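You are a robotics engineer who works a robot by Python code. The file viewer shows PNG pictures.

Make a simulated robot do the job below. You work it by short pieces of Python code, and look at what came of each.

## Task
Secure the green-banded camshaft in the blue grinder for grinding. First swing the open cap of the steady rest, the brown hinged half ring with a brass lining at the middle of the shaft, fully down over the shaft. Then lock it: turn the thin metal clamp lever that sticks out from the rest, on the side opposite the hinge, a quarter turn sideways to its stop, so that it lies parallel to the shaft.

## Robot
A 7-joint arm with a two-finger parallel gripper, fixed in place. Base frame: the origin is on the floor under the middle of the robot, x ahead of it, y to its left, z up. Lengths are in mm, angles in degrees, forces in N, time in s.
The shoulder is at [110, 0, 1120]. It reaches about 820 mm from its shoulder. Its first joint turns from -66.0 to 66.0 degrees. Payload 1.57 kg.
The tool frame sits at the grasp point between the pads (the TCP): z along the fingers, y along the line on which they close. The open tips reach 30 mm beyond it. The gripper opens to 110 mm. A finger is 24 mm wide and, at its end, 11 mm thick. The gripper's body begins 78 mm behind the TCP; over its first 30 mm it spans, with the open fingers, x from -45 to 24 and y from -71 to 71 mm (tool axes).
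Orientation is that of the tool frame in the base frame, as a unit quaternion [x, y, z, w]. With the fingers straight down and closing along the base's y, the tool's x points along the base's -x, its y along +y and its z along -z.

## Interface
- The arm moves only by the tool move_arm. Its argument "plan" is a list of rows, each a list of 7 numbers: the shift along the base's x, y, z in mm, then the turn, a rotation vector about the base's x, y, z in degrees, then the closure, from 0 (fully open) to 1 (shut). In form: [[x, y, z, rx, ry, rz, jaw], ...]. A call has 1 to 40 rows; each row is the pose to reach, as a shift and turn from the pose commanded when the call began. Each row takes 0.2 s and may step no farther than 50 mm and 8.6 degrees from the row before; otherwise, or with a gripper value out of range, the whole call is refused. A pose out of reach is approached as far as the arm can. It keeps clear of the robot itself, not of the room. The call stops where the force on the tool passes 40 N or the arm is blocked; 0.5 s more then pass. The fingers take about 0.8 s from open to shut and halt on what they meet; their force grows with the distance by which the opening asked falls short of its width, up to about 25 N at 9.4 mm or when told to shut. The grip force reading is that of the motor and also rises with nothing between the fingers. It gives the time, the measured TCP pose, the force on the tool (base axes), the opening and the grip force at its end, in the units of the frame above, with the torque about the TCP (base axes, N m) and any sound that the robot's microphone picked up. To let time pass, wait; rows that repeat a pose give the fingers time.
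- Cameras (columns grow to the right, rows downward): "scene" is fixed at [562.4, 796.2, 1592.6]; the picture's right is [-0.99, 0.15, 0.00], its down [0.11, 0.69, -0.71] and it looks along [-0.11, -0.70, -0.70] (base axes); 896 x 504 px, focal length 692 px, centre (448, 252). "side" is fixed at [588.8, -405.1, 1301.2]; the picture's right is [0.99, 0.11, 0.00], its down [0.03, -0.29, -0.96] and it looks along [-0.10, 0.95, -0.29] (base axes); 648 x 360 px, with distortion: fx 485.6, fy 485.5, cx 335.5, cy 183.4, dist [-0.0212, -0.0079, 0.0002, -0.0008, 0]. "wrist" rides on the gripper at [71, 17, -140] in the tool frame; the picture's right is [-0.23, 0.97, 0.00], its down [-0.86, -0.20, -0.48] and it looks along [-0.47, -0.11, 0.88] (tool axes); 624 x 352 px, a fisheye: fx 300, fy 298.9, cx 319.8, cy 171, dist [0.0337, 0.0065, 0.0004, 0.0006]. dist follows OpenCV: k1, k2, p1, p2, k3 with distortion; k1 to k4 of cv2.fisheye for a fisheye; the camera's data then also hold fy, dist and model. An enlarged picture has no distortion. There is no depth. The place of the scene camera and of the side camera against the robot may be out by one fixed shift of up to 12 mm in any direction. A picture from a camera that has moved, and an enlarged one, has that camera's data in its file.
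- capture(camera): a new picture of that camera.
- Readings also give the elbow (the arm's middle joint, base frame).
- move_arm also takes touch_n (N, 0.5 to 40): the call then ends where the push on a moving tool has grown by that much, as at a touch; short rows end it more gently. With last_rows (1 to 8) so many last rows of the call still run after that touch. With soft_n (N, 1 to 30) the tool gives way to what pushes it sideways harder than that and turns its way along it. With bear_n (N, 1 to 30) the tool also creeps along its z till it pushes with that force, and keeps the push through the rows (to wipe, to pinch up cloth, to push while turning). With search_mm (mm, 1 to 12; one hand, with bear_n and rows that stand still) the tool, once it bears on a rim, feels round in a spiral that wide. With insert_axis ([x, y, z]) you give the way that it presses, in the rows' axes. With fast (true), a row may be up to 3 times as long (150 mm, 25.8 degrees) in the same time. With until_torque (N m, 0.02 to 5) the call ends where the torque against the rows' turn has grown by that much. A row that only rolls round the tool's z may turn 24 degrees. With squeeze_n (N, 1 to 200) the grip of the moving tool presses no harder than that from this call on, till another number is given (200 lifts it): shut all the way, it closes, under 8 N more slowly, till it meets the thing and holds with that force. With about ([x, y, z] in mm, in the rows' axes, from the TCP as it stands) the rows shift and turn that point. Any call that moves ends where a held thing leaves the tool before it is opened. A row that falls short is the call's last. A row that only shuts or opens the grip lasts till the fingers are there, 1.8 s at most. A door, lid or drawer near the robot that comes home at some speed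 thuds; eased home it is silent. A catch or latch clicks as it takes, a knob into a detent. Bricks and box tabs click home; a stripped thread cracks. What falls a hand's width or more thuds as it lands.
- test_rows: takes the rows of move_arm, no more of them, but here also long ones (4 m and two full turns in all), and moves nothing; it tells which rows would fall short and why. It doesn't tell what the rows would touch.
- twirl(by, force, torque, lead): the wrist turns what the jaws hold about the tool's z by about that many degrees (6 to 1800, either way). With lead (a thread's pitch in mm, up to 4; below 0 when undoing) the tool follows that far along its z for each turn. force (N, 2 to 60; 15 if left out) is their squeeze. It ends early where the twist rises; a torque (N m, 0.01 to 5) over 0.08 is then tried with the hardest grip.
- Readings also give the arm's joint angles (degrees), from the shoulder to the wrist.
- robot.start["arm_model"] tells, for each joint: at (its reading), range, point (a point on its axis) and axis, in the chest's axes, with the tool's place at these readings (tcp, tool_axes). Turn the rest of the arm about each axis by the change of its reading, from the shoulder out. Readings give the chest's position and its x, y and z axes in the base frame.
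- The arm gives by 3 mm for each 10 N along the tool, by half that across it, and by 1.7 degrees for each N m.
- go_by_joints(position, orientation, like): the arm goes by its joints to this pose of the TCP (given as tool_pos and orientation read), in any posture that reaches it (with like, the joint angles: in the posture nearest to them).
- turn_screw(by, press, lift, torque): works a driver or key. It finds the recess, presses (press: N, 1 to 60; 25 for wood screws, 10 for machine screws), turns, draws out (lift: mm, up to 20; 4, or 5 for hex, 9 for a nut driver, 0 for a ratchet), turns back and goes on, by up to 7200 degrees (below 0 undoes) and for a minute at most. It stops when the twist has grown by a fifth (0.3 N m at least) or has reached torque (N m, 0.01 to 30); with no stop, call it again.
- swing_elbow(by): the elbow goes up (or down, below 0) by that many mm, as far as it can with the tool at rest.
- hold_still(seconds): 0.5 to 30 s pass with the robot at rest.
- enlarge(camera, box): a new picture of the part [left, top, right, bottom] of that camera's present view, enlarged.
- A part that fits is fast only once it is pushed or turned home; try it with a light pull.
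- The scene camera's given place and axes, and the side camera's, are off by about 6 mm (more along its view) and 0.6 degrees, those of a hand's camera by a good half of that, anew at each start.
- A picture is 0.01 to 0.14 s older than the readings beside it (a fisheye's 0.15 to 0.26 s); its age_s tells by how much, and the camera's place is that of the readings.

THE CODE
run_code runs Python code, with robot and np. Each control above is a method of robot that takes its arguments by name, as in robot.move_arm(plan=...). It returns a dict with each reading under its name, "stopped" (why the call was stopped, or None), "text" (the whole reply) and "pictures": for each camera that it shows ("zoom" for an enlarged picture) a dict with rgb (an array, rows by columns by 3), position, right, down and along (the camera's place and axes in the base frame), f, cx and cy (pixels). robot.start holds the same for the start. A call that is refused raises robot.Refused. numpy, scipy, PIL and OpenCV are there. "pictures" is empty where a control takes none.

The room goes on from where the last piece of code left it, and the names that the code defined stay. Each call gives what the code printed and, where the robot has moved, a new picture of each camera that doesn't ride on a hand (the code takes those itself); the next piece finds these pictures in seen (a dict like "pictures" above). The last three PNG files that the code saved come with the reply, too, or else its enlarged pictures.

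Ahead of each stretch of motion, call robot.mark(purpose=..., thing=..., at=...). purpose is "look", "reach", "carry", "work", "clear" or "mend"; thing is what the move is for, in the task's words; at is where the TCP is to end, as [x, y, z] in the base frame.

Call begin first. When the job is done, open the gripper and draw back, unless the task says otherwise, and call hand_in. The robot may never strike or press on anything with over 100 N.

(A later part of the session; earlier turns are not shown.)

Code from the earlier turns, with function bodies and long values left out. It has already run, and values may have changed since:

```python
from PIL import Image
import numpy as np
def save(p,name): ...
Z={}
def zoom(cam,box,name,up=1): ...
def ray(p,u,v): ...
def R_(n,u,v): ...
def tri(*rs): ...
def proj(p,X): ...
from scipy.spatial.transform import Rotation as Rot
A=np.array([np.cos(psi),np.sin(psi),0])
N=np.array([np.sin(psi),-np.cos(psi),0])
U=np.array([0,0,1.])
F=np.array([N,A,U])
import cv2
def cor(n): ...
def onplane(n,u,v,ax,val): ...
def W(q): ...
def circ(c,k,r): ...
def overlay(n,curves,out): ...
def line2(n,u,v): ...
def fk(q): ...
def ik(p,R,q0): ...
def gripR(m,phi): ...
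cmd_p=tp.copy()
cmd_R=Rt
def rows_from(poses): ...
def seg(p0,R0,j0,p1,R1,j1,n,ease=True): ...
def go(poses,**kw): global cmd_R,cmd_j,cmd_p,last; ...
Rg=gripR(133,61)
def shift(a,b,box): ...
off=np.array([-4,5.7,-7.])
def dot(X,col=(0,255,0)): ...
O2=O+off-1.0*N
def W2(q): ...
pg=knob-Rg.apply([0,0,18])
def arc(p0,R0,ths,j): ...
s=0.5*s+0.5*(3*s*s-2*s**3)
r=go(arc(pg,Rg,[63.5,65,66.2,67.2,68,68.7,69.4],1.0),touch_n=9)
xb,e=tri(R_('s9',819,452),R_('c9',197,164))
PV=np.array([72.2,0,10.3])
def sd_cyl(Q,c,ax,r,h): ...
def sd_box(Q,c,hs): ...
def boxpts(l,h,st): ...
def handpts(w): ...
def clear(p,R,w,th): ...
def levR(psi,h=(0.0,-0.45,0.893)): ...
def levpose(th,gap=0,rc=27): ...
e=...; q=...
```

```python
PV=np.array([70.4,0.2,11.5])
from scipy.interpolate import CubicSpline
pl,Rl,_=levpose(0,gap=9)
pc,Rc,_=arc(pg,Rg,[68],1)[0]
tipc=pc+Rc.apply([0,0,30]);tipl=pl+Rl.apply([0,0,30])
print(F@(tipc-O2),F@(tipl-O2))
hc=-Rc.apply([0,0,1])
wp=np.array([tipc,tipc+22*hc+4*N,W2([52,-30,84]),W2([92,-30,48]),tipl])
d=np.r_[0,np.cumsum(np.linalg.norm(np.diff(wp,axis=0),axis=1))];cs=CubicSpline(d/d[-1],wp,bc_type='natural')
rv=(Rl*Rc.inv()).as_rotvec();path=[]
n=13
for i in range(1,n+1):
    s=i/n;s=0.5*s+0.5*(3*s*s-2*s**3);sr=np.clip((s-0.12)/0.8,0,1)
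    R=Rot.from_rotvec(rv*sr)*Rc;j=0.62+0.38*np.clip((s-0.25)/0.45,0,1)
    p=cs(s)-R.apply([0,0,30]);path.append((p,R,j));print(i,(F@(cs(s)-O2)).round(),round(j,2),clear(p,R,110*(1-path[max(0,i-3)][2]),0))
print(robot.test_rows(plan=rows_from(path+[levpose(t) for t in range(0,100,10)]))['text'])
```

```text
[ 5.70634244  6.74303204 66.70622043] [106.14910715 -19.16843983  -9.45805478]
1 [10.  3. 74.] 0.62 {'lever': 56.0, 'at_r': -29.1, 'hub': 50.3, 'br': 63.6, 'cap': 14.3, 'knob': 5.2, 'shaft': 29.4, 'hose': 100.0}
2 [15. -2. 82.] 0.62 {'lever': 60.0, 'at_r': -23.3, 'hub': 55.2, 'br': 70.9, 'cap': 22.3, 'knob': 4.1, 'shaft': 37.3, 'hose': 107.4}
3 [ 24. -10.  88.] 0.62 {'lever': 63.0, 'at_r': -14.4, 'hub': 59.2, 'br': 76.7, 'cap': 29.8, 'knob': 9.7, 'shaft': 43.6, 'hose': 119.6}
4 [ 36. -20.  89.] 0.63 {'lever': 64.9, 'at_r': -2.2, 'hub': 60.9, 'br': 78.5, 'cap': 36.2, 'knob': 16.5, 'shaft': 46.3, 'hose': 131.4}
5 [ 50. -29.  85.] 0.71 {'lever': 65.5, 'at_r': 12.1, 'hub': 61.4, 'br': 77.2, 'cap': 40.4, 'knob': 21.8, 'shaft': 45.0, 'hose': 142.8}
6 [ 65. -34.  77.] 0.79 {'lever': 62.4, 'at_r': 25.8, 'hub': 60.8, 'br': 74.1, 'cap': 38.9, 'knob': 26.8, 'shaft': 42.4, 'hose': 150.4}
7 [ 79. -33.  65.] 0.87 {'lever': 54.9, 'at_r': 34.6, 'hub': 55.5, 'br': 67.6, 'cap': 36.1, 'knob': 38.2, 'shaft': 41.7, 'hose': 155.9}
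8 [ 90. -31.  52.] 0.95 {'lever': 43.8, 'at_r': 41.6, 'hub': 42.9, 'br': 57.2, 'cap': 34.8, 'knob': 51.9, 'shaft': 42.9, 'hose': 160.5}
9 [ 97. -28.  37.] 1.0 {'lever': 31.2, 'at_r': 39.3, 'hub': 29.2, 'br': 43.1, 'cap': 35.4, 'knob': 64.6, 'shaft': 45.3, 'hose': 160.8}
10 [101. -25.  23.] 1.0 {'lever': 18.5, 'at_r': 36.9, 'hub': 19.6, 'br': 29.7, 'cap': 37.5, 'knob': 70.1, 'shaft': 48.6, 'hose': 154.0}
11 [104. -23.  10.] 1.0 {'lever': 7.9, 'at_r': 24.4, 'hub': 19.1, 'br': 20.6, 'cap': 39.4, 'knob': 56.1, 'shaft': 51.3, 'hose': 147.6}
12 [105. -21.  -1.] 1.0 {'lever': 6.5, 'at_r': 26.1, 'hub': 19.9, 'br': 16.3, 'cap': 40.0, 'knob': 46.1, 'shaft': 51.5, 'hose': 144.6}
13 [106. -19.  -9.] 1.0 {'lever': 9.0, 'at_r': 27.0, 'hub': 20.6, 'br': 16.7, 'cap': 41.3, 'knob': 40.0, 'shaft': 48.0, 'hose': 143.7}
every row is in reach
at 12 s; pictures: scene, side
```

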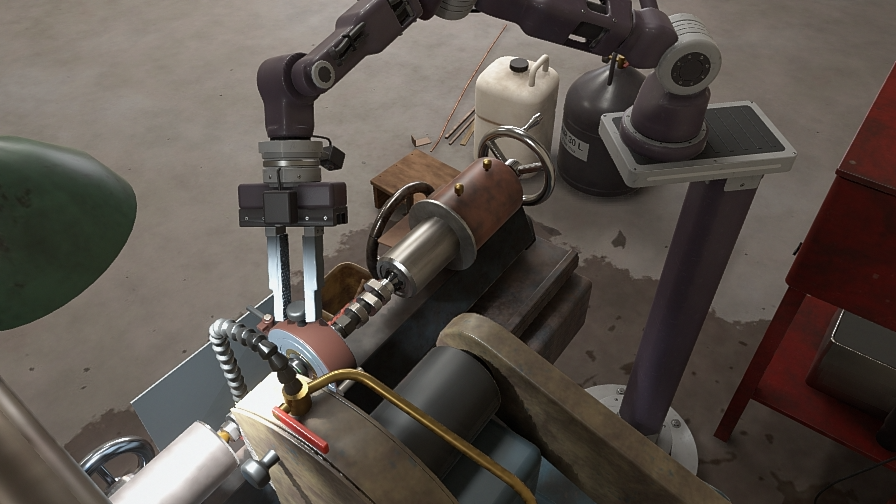

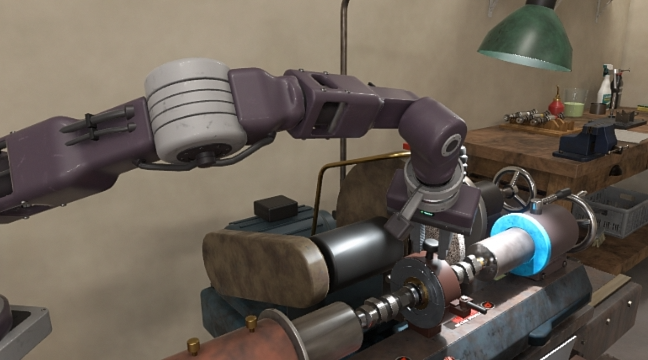

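```python
wp=np.array([tipc,tipc+26*hc-1*N,W2([50,-34,86]),W2([92,-38,48]),tipl])
d=np.r_[0,np.cumsum(np.linalg.norm(np.diff(wp,axis=0),axis=1))];cs=CubicSpline(d/d[-1],wp,bc_type='natural')
path=[]
for i in range(1,n+1):
    s=i/n;s=0.5*s+0.5*(3*s*s-2*s**3);sr=np.clip((s-0.12)/0.8,0,1)
    R=Rot.from_rotvec(rv*sr)*Rc;j=0.57+0.43*np.clip((s-0.22)/0.45,0,1)
    p=cs(s)-R.apply([0,0,30]);path.append((p,R,j))
cl=[clear(p,R,110*(1-path[max(0,i-2)][2]),0) for i,(p,R,j) in enumerate(path)]
mn={k:min(c[k] for c in cl) for k in cl[0] if k!='at_r'};print(mn)
assert min(mn.values())>6
robot.mark(purpose='clear',thing='knob of the steady rest cap',at=[float(v) for v in cmd_p])
r=go([(cmd_p,cmd_R,0.57)])
robot.mark(purpose='reach',thing='clamp lever',at=[float(v) for v in pl])
r=go(path)
zoom('side',[400,262,520,329],'s10',2)
zoom('scene',[215,280,365,364],'c10',1)
zoom('wrist',[250,30,450,210],'w6',2)
```

```text
{'lever': 8.0, 'hub': 20.5, 'br': 16.7, 'cap': 16.1, 'knob': 9.8, 'shaft': 31.2, 'hose': 99.8}
clock: 12.9
tool_pos: [650.9, 266.0, 1011.2]
orientation: [-0.545, 0.772, 0.245, 0.218]
force: [-0.2, -0.9, 0.0]
mean force: [-0.62, -0.18, -0.58]
ft_torque: [-0.02, -0.02, 0.0]
width: 47.5
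grasp_force: 0.1
joint angles: [8.2, 68.5, 69.5, 62.9, -35.3, 52.9, -31.7]
elbow: [428.3, -19.8, 1234.9]
joints allow a turn about the tool's z of: [240.0, -160.0]
chest position: [110.4, 0.8, 1120.0]
chest axes: [[1.0, 0.0, 0.0], [0.0, 1.0, 0.0], [0.0, 0.0, 1.0]]
cmd [ 654.2  261.9 1009.6] rot err [-0.17 -0.18  0.28]
clock: 15.9
tool_pos: [696.2, 184.7, 936.7]
orientation: [-0.291, 0.928, 0.108, 0.206]
force: [0.3, 0.1, 0.2]
ft_torque: [-0.01, -0.01, 0.03]
width: 0.0
grasp_force: 20.3
joint angles: [1.2, 62.0, 37.9, 72.5, -37.1, 31.7, 5.6]
elbow: [417.7, 5.0, 1258.7]
joints allow a turn about the tool's z of: [210.0, -200.0]
chest position: [110.4, 0.8, 1120.0]
chest axes: [[1.0, 0.0, 0.0], [0.0, 1.0, 0.0], [0.0, 0.0, 1.0]]
cmd [698.  182.6 938.3] rot err [ 0.19 -0.03  0.05]
s10 (359, 648, 3) 2573.5 -339.4 -417.1
c10 (504, 896, 3) 4135.7 1391.8 -166.1
w6 (624, 624, 3) 832.8 211.2 478.2
at 16 s; pictures: scene, side, s10.png, c10.png, w6.png
```

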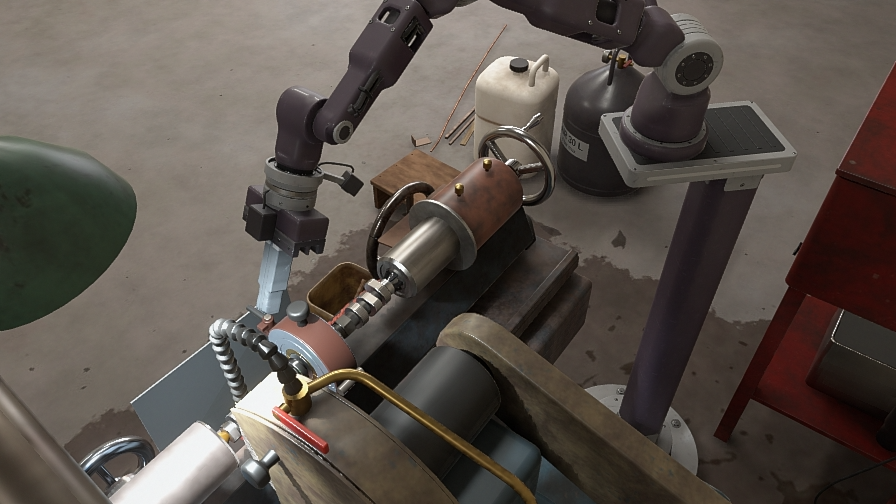

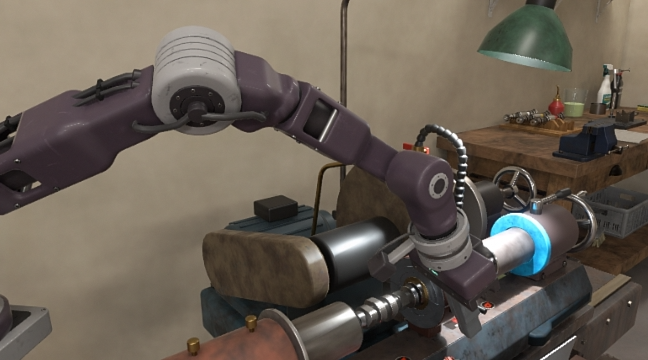

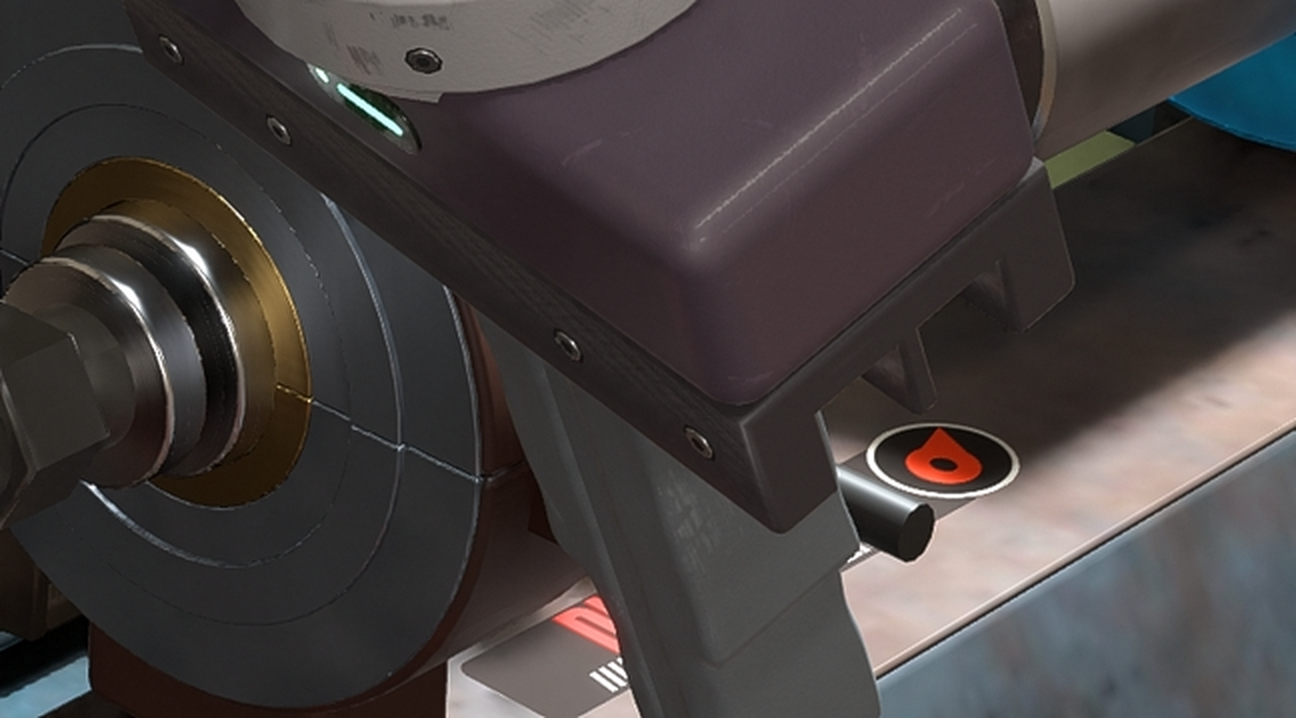

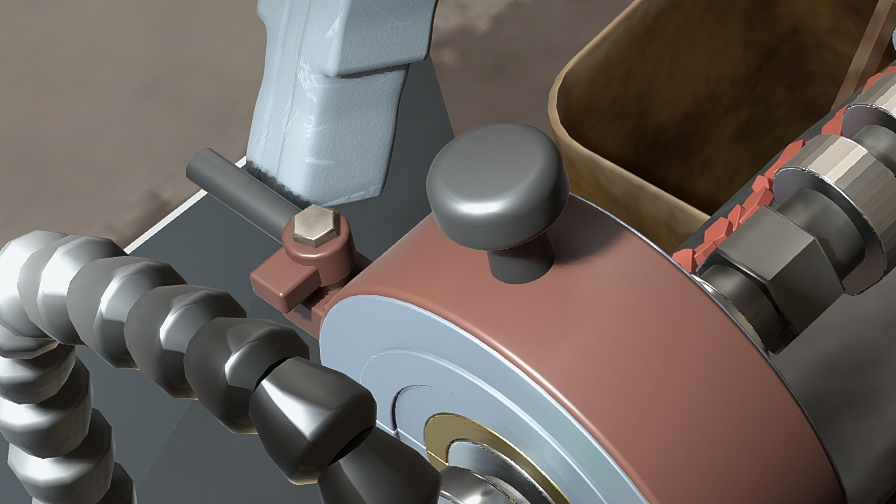

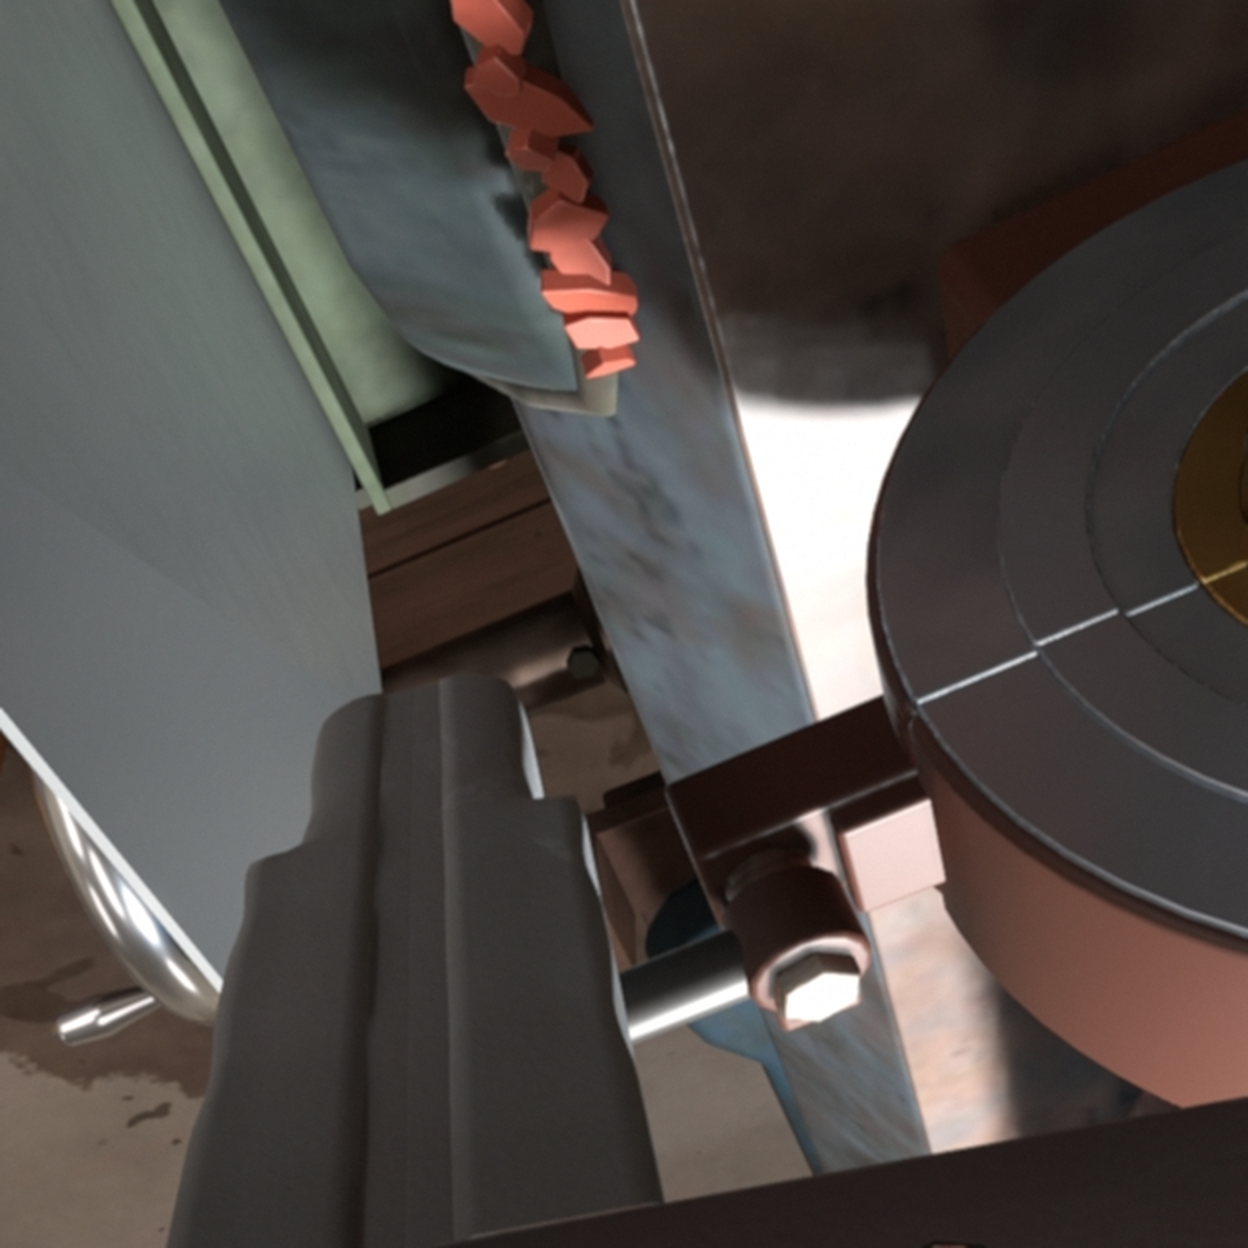

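```python
pz=Z['w6'];p=np.array(last['tool_pos']);R=Rot.from_quat(last['orientation'])
print('bolt pred',2*proj(pz,W2([71.3,0.2,18.4])),'seen',(818,993))
print('tip mid pred',2*proj(pz,p+R.apply([12,0,30])),'seen',(412,686))
o,d=ray(pz,409,496.5);o=F@(o-O2);d=F@d;print(o+d*(18.4-o[2])/d[2])
print('cmd-meas',F@(cmd_p-p))
print(clear(p,R,0,0))
```

```text
bolt pred [804.72266477 990.48397851] seen (818, 993)
tip mid pred [389.15228689 691.03423363] seen (412, 686)
[70.08933505  1.65590425 18.4       ]
cmd-meas [ 2.7875621  -0.21614021  1.63262839]
{'lever': 9.5, 'at_r': 24.2, 'hub': 18.1, 'br': 13.8, 'cap': 38.6, 'knob': 37.5, 'shaft': 45.5, 'hose': 142.5}
at 16 s; pictures: none, as the robot has not moved
```

```python
PV=np.array([71.2,0.5,11.3])
robot.mark(purpose='work',thing='clamp lever',at=[float(v) for v in levpose(90)[0]])
r=go([levpose(0,gap=5),levpose(0)]+[levpose(t) for t in(9,18,28,38,48,58,66,73,78)])
print(F@np.array(r['force']),'cmd-meas',F@(cmd_p-r['tool_pos']))
zoom('scene',[215,280,365,364],'c11',1)
zoom('wrist',[250,60,450,240],'w7',2)
```

```text
clock: 18.6
tool_pos: [724.6, 219.8, 945.2]
orientation: [-0.582, 0.78, 0.029, 0.226]
force: [4.2, -4.1, -6.5]
ft_torque: [-0.16, -0.02, -0.09]
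width: 0.0
grasp_force: 19.6
joint angles: [-1.5, 70.2, 50.4, 56.9, -50.1, 45.1, -28.9]
elbow: [430.0, 27.9, 1216.9]
joints allow a turn about the tool's z of: [230.0, -150.0]
chest position: [110.6, 0.8, 1120.0]
chest axes: [[1.0, 0.0, -0.0002], [0.0, 1.0, 0.0001], [0.0002, -0.0001, 1.0]]
cmd [723.  221.5 947.4] rot err [-0.41  0.15 -0.39]
[ 5.8687037   0.09119683 -6.5       ] cmd-meas [-2.32378436  0.04055292  2.22045584]
c11 (504, 896, 3) 4135.7 1391.8 -166.1
w7 (624, 624, 3) 856.8 211.5 381.7
at 19 s; pictures: scene, side, c11.png, w7.png
```

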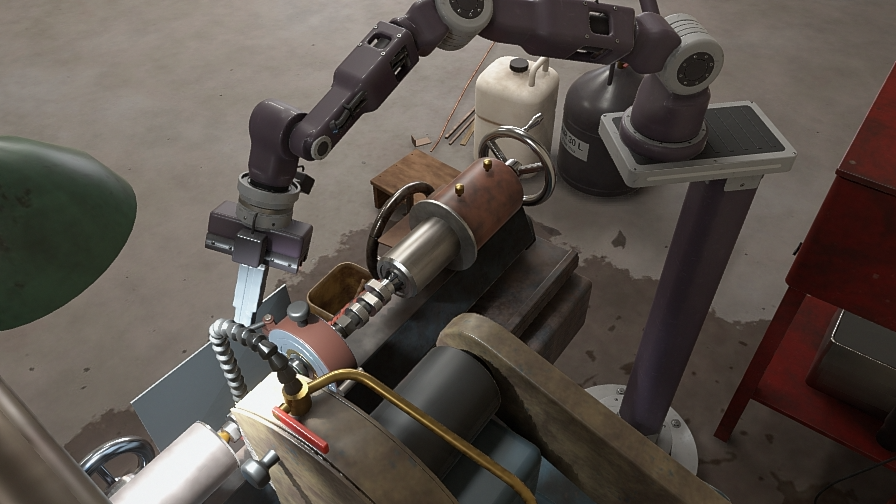

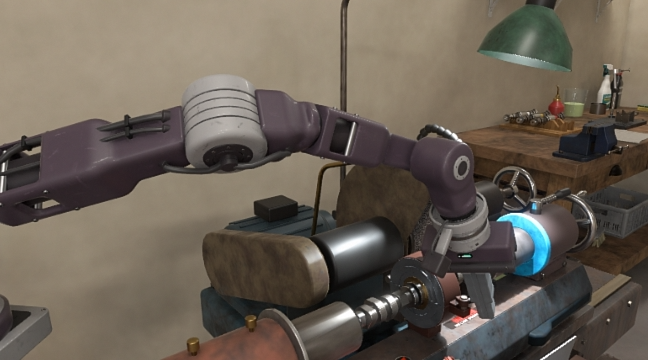

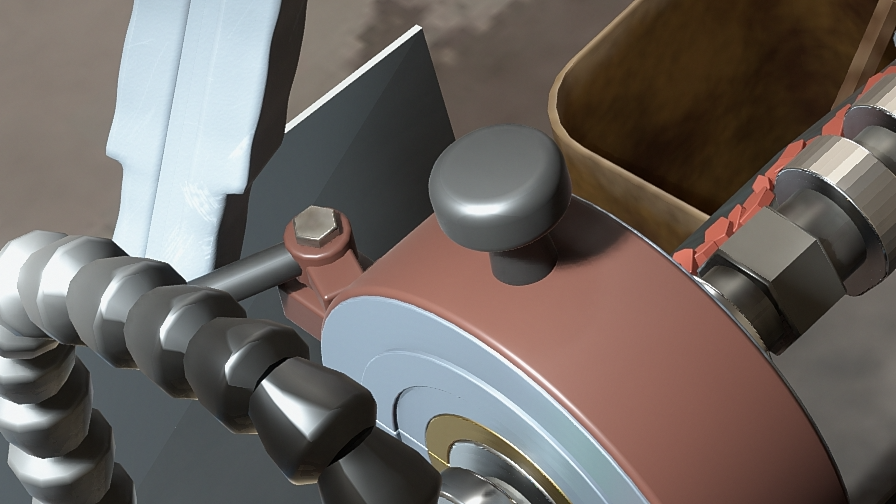

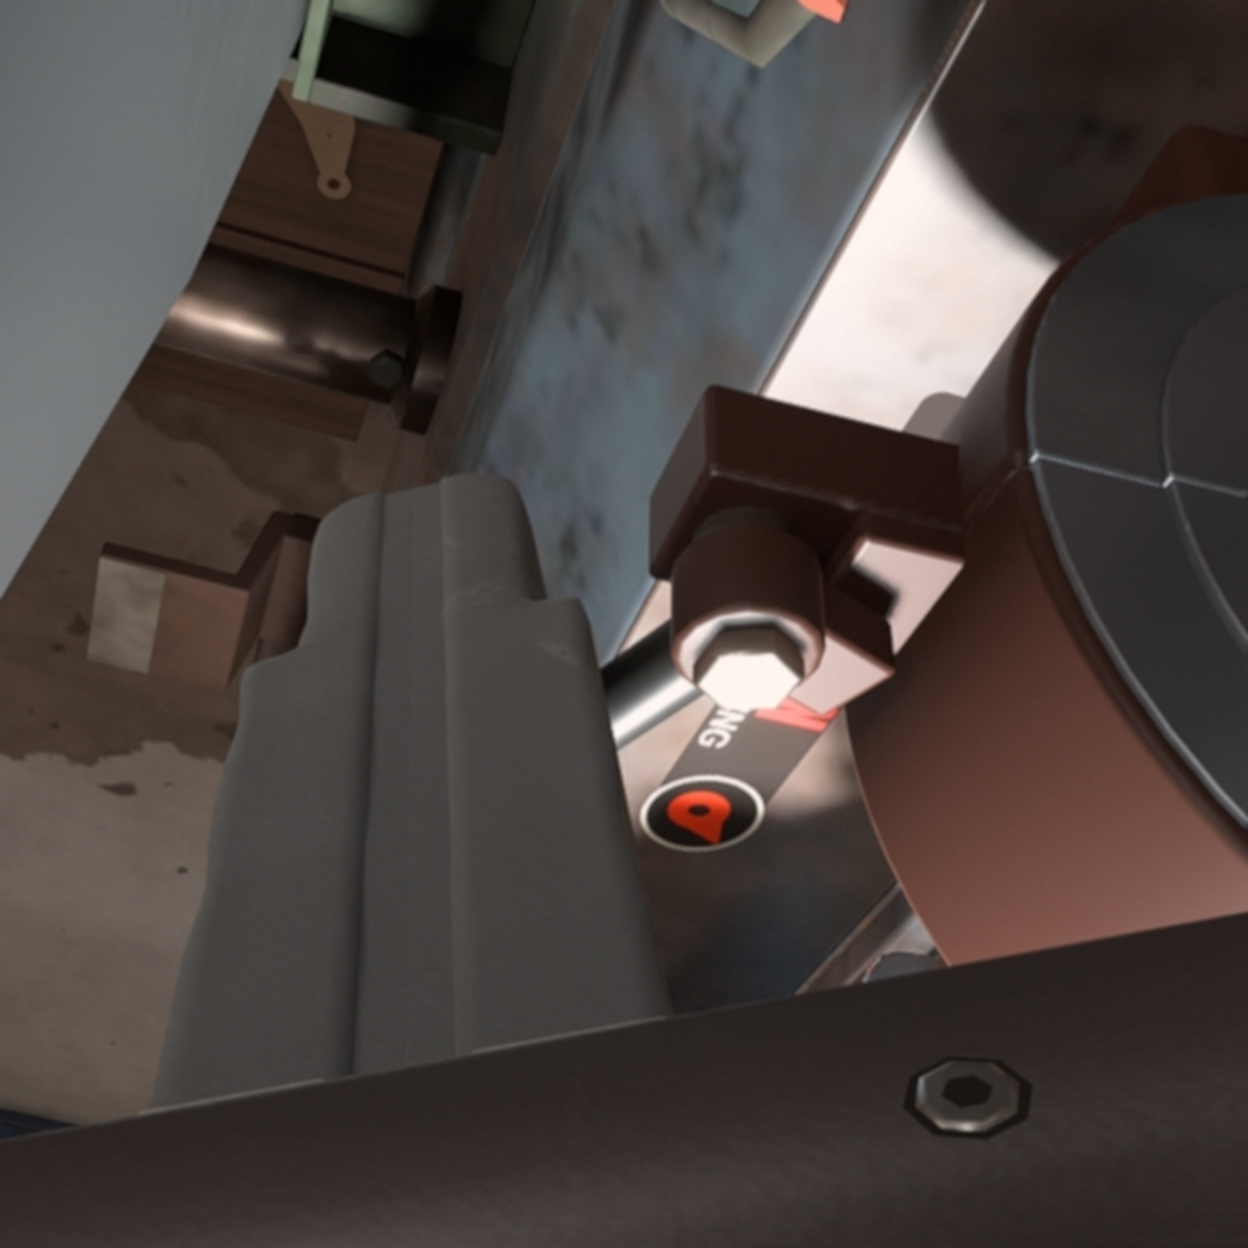

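```python
def lever_angle(n,p1,p2):
    a=onplane(n,*p1,2,11.3);b=onplane(n,*p2,2,11.3);d=b-a;return np.degrees(np.arctan2(d[1],d[0]))
print(lever_angle('c11',(283,243),(190,283)),lever_angle('c11',(300,274),(238,301)))
print('before',lever_angle('c10',(298,207),(210,149)))
p=np.array(last['tool_pos']);R=Rot.from_quat(last['orientation'])
for th in(64,68,72):print(th,clear(p,R,0,th))
def levpose2(t):
    p,R,j=levpose(t,rc=27.5);p=p.copy();p[2]=946.5;return p,R,j
for t in(82,90,98,104,110):print(t,levpose2(t)[0].round(1),clear(*levpose2(t)[:2],0,90))
```

```text
68.52500874016239 68.63692204371917
before 0.04555023385267479
64 {'lever': -3.8, 'at_r': 27.0, 'hub': 10.0, 'br': 11.9, 'cap': 30.7, 'knob': 14.9, 'shaft': 43.2, 'hose': 130.1}
68 {'lever': -2.0, 'at_r': 26.9, 'hub': 10.0, 'br': 11.9, 'cap': 30.7, 'knob': 14.9, 'shaft': 43.2, 'hose': 130.1}
72 {'lever': -0.1, 'at_r': 27.1, 'hub': 10.0, 'br': 11.9, 'cap': 30.7, 'knob': 14.9, 'shaft': 43.2, 'hose': 130.1}
82 [723.  223.7 946.5] {'lever': 3.8, 'at_r': 25.8, 'hub': 8.6, 'br': 9.8, 'cap': 27.0, 'knob': 15.2, 'shaft': 39.0, 'hose': 129.6}
90 [721.8 227.4 946.5] {'lever': 0.0, 'at_r': 26.6, 'hub': 7.1, 'br': 8.2, 'cap': 23.6, 'knob': 14.5, 'shaft': 35.2, 'hose': 128.8}
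98 [720.2 231.  946.5] {'lever': -3.8, 'at_r': 26.4, 'hub': 5.5, 'br': 6.6, 'cap': 19.9, 'knob': 14.2, 'shaft': 31.3, 'hose': 127.2}
104 [718.6 233.4 946.5] {'lever': -3.8, 'at_r': 29.1, 'hub': 4.7, 'br': 5.3, 'cap': 17.1, 'knob': 14.1, 'shaft': 28.4, 'hose': 125.5}
110 [716.8 235.6 946.5] {'lever': -3.9, 'at_r': 31.8, 'hub': 3.2, 'br': 4.1, 'cap': 14.2, 'knob': 14.2, 'shaft': 25.5, 'hose': 123.4}
at 19 s; pictures: none, as the robot has not moved
```

```python
def levpose2(t):
    p,R,j=levpose(t,rc=27+2.5*min(1,(t-78)/24));p=p.copy();p[2]=946.5;return p,R,j
r=go([levpose2(t) for t in(84,90,95,99,102,105,108,110)],touch_n=8)
print(F@np.array(r['force']),'cmd-meas',F@(cmd_p-r['tool_pos']))
zoom('scene',[215,280,365,364],'c12',1)
zoom('wrist',[250,60,450,240],'w8',2)
```

```text
clock: 20.7
tool_pos: [722.6, 230.0, 945.5]
orientation: [-0.669, 0.707, 0.004, 0.231]
force: [1.7, -0.7, 0.1]
ft_torque: [-0.03, -0.05, -0.03]
width: 0.0
grasp_force: 19.5
joint angles: [-2.0, 71.0, 52.5, 56.3, -52.7, 46.1, -40.6]
elbow: [430.5, 32.0, 1214.1]
joints allow a turn about the tool's z of: [250.0, -140.0]
chest position: [110.4, 0.8, 1120.0]
chest axes: [[1.0, 0.0, 0.0], [0.0, 1.0, 0.0], [0.0, 0.0, 1.0]]
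stopped in row 7: the force on the tool changed by as much as was asked; the commanded pose now lies on the row's line, as far along as the tool got
cmd [722.6 230.  945.5] rot err [0. 0. 0.]
[1.69457767 0.71302631 0.1       ] cmd-meas [0. 0. 0.]
c12 (504, 896, 3) 4135.7 1391.8 -166.1
w8 (624, 624, 3) 856.8 211.5 381.7
at 21 s; pictures: scene, side, c12.png, w8.png
```

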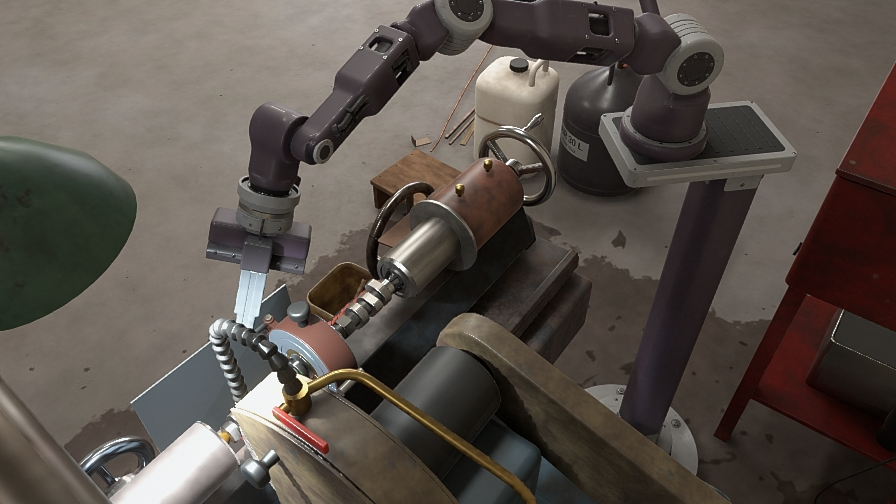

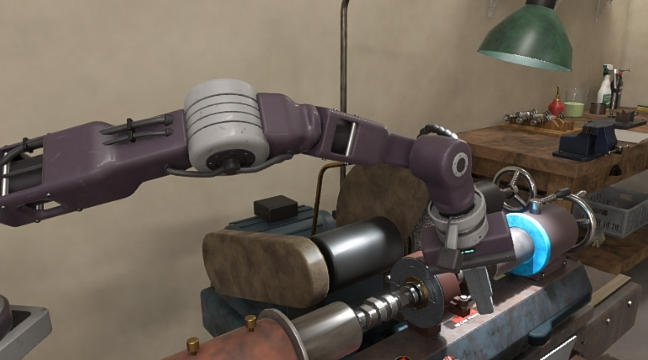

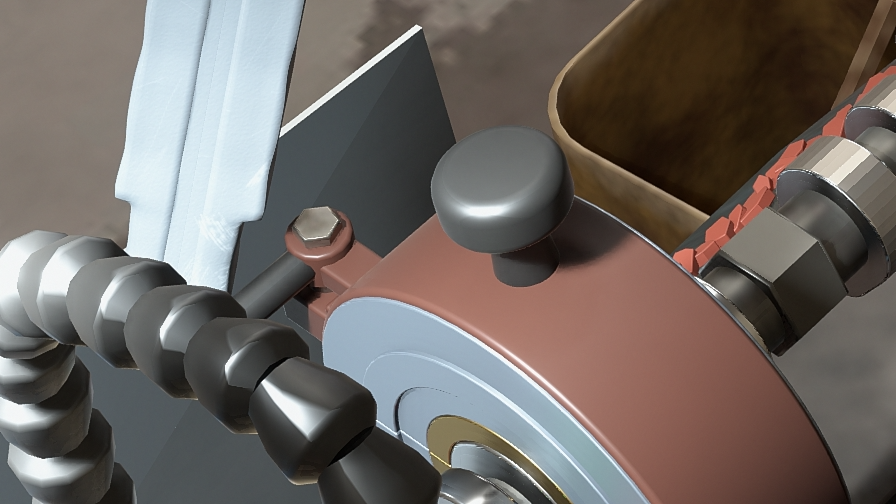

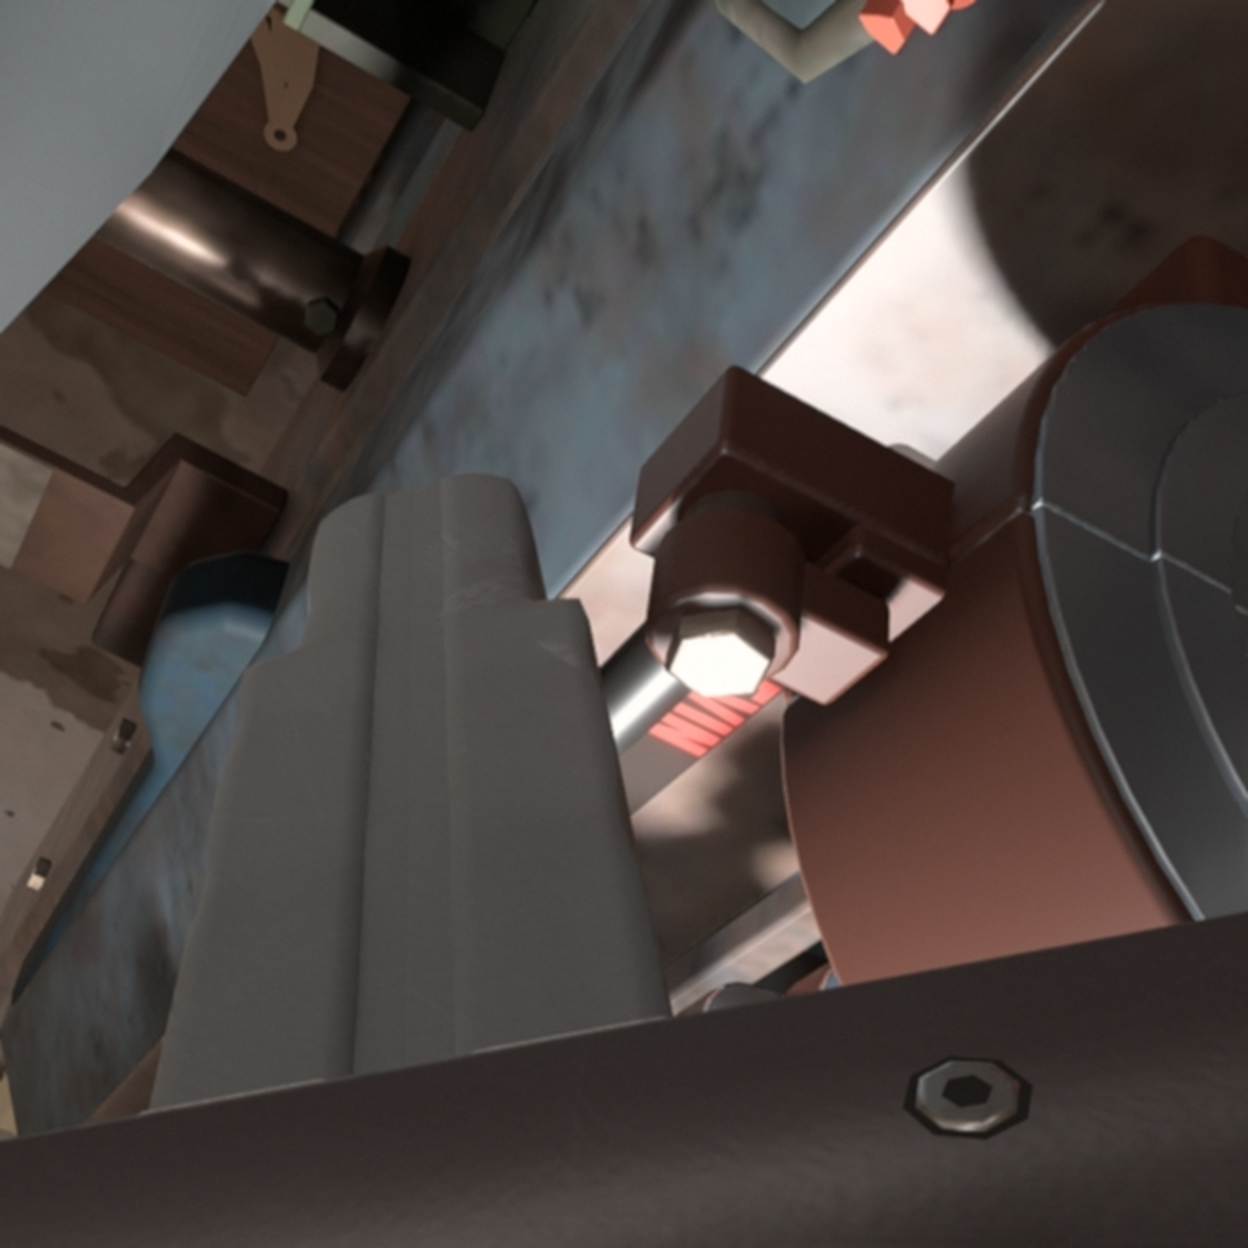

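```python
a=Image.fromarray(Z['c12']['rgb']).crop((200,180,420,360)).resize((1100,900),Image.BICUBIC);a.save('d1.png')
p=np.array(last['tool_pos']);R=Rot.from_quat(last['orientation'])
for th in(86,90,94):print(th,clear(p,R,0,th))
pz=Z['w8']
def wang(p1,p2,z):
    q=[]
    for u,v in(p1,p2):
        o,d=ray(pz,u/2,v/2);o=F@(o-O2);d=F@d;q.append(o+d*(z-o[2])/d[2])
    d=q[1]-q[0];return round(np.degrees(np.arctan2(d[1],d[0])),1)
print('nose end',wang((887,655),(829,703),14),'nose side',wang((887,655),(801,611),14),'bracket side',wang((900,541),(728,451),0),'lever',wang((690,693),(620,753),11),'table',wang((1100,5),(760,370),-60))
print(lever_angle('c12',(288,254),(234,293)),lever_angle('c12',(314,279),(264,319)))
im=np.array(a)
for th,col in((90,(0,255,0)),):
    u=np.array([np.cos(np.radians(th)),np.sin(np.radians(th)),0]);b=onplane('c12',318,223,2,18.4)-[0,0,7.2]
    for dn in(-1,1):
        view=F@(W(b)-cor('c12')['position']);m=np.cross(view,u);m/=np.linalg.norm(m)
        pts=np.array([(proj(cor('c12'),W(b+u*s+m*dn*4))-[200,180])*5 for s in(8,36)]).round().astype(np.int32);cv2.polylines(im,[pts],False,col,1)
Image.fromarray(im).save('d1.png')
```

```text
86 {'lever': -3.2, 'at_r': 26.4, 'hub': 6.1, 'br': 9.2, 'cap': 22.0, 'knob': 14.1, 'shaft': 33.7, 'hose': 128.2}
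90 {'lever': -1.5, 'at_r': 25.8, 'hub': 6.1, 'br': 9.2, 'cap': 22.0, 'knob': 14.1, 'shaft': 33.7, 'hose': 128.2}
94 {'lever': 0.3, 'at_r': 25.6, 'hub': 6.1, 'br': 9.2, 'cap': 22.0, 'knob': 14.1, 'shaft': 33.7, 'hose': 128.2}
nose end 90.3 nose side 1.6 bracket side 1.9 lever 88.3 table 88.9
85.19173802719725 88.37886954116802
at 21 s; pictures: d1.png
```

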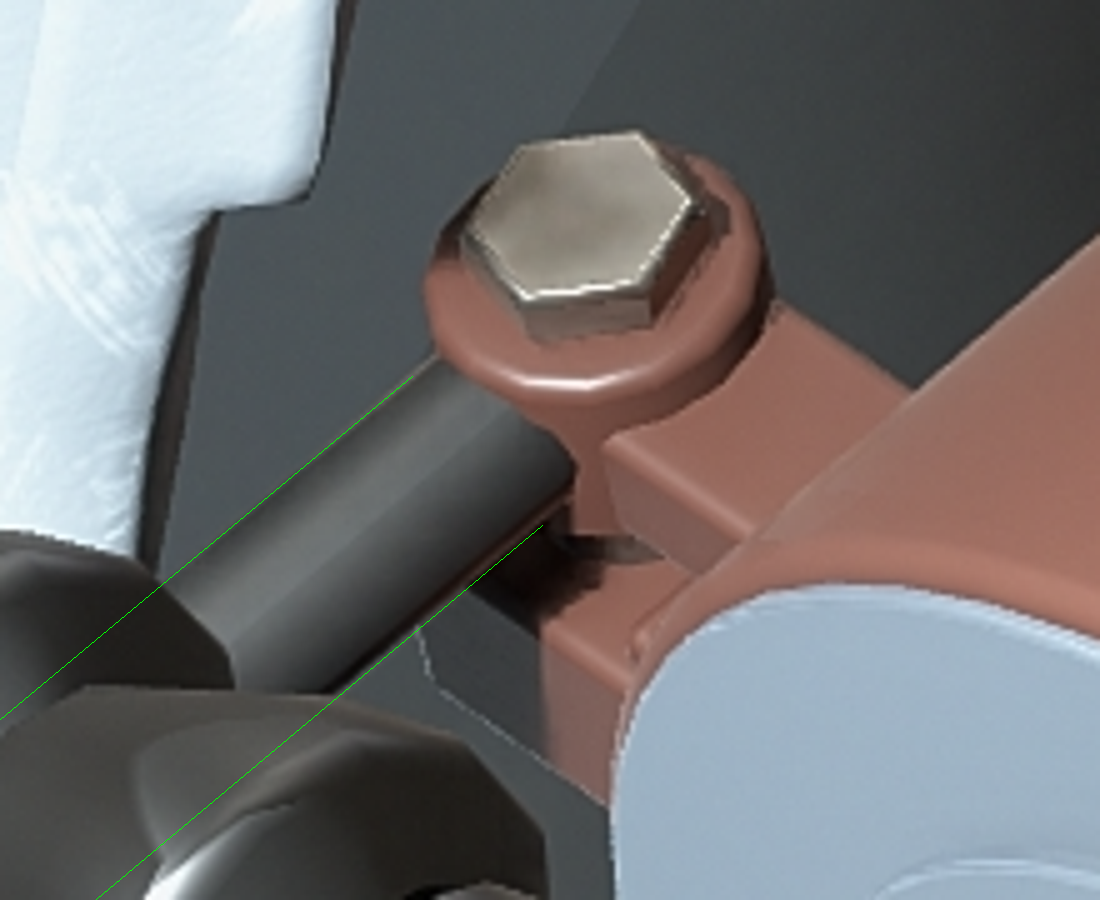

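```python
h=-cmd_R.apply([0,0,1]);p0=cmd_p.copy();R0=cmd_R
path=[(p0+N*dn+h*dh-A*da,R0,j) for dn,dh,da,j in((5,3,0,1),(9,14,0,1),(10,34,1,1),(8,60,4,0.8),(4,86,9,0.55),(0,108,15,0.3),(-4,122,20,0.1),(-6,128,22,0))]
cl=[clear(p,R,110*(1-j),90) for p,R,j in path];mn={k:min(c[k] for c in cl) for k in cl[0] if k!='at_r'};print(mn)
t=robot.test_rows(plan=rows_from(path));print(t['text'])
assert 'every row is in reach' in t['text'] and min(mn.values())>2
robot.mark(purpose='clear',thing='clamp lever',at=[float(v) for v in path[-1][0]])
r=go(path)
zoom('side',[388,255,508,322],'s13',2)
zoom('scene',[215,280,365,364],'c13',1)
zoom('wrist',[290,60,420,180],'w9',1)
```

```text
{'lever': 3.5, 'hub': 10.8, 'br': 12.9, 'cap': 26.8, 'knob': 18.2, 'shaft': 38.7, 'hose': 132.4}
every row is in reach
clock: 22.8
tool_pos: [661.3, 180.2, 1059.3]
orientation: [-0.67, 0.705, 0.004, 0.232]
force: [-0.1, 0.4, -0.5]
ft_torque: [-0.03, 0.01, 0.0]
width: 109.8
grasp_force: 0.1
joint angles: [10.8, 50.1, 55.8, 79.2, -43.7, 45.7, -38.4]
elbow: [375.6, -26.2, 1326.1]
joints allow a turn about the tool's z of: [260.0, -150.0]
chest position: [110.4, 0.8, 1120.0]
chest axes: [[1.0, 0.0, 0.0], [0.0, 1.0, 0.0], [0.0, 0.0, 1.0]]
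cmd [ 661.7  178.5 1059.8] rot err [ 0.05 -0.13  0.23]
s13 (359, 648, 3) 2576.7 -276.0 -380.5
c13 (504, 896, 3) 4135.7 1391.8 -166.1
w9 (624, 624, 3) 1341.7 139.5 560.3
at 23 s; pictures: scene, side, s13.png, c13.png, w9.png
```

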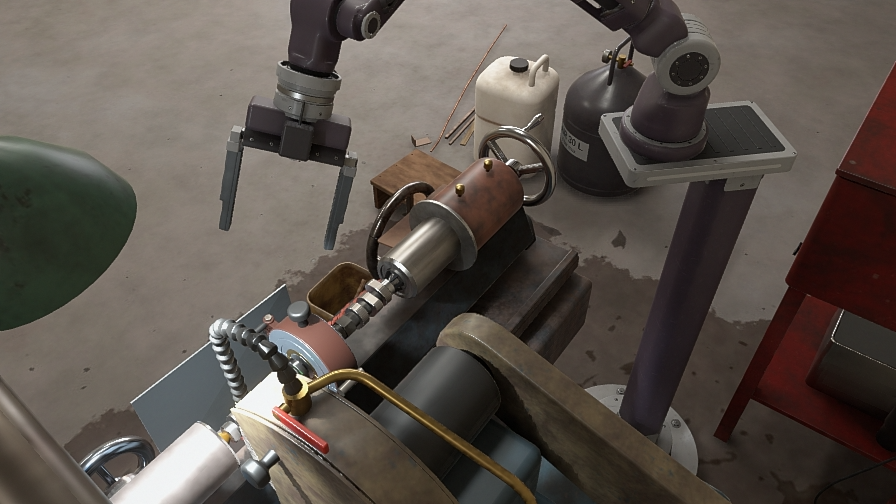

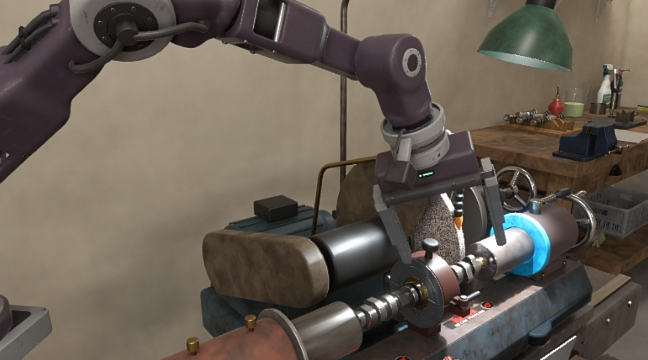

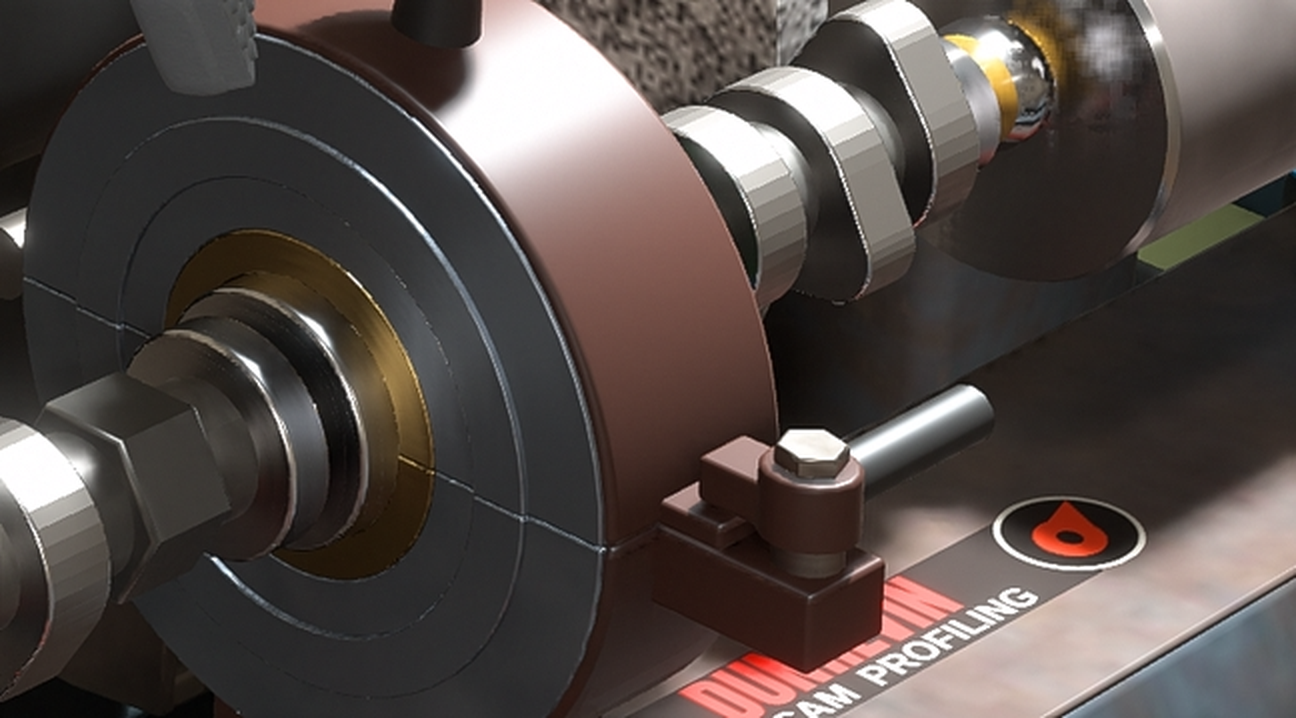

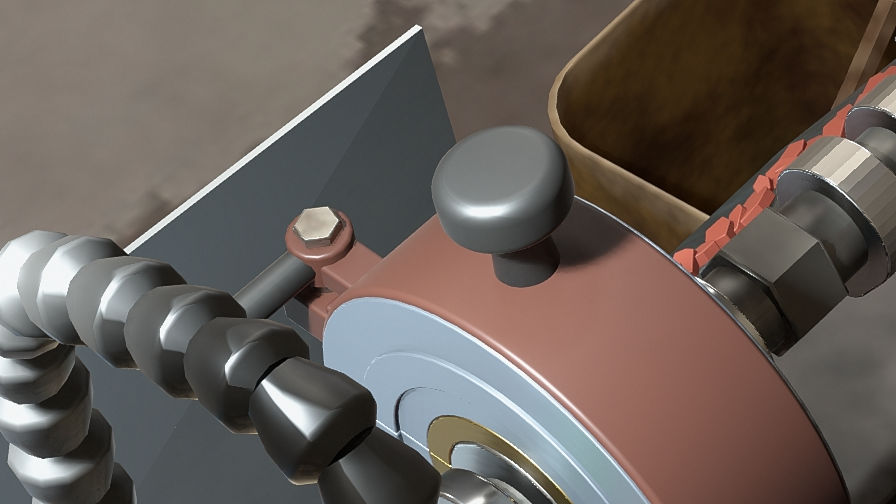

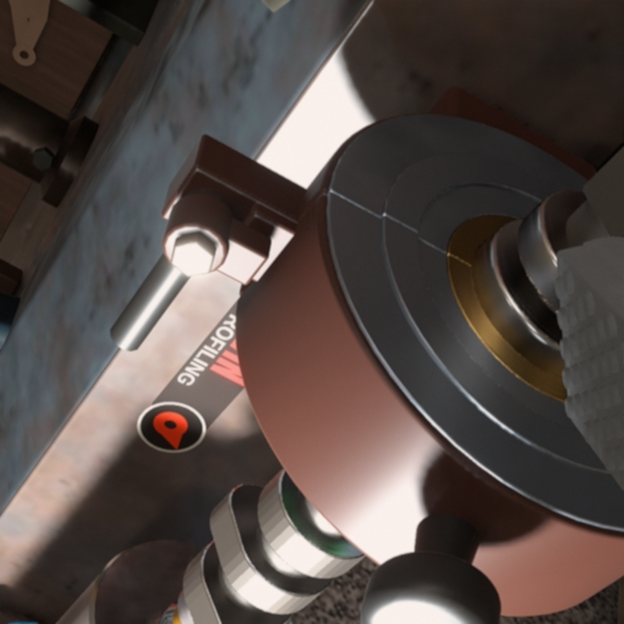

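```python
print(lever_angle('s13',(850,438),(962,385)),lever_angle('s13',(866,498),(991,436)))
pz=Z['w9'];print(wang((2*165,2*256),(2*111,2*329),12),wang((2*190,2*278),(2*137,2*348),12),'table',wang((2*372,2*2),(2*0,2*521),-60))
print(clear(np.array(last['tool_pos']),Rot.from_quat(last['orientation']),110,90))
```

```text
88.17162674796276 88.67196324630042
88.7 89.3 table 90.1
{'lever': 116.3, 'at_r': -75.7, 'hub': 109.1, 'br': 118.5, 'cap': 71.9, 'knob': 65.6, 'shaft': 56.7, 'hose': 181.6}
at 23 s; pictures: none, as the robot has not moved
```

Request:
hand_in()

```text
Handed in.
```

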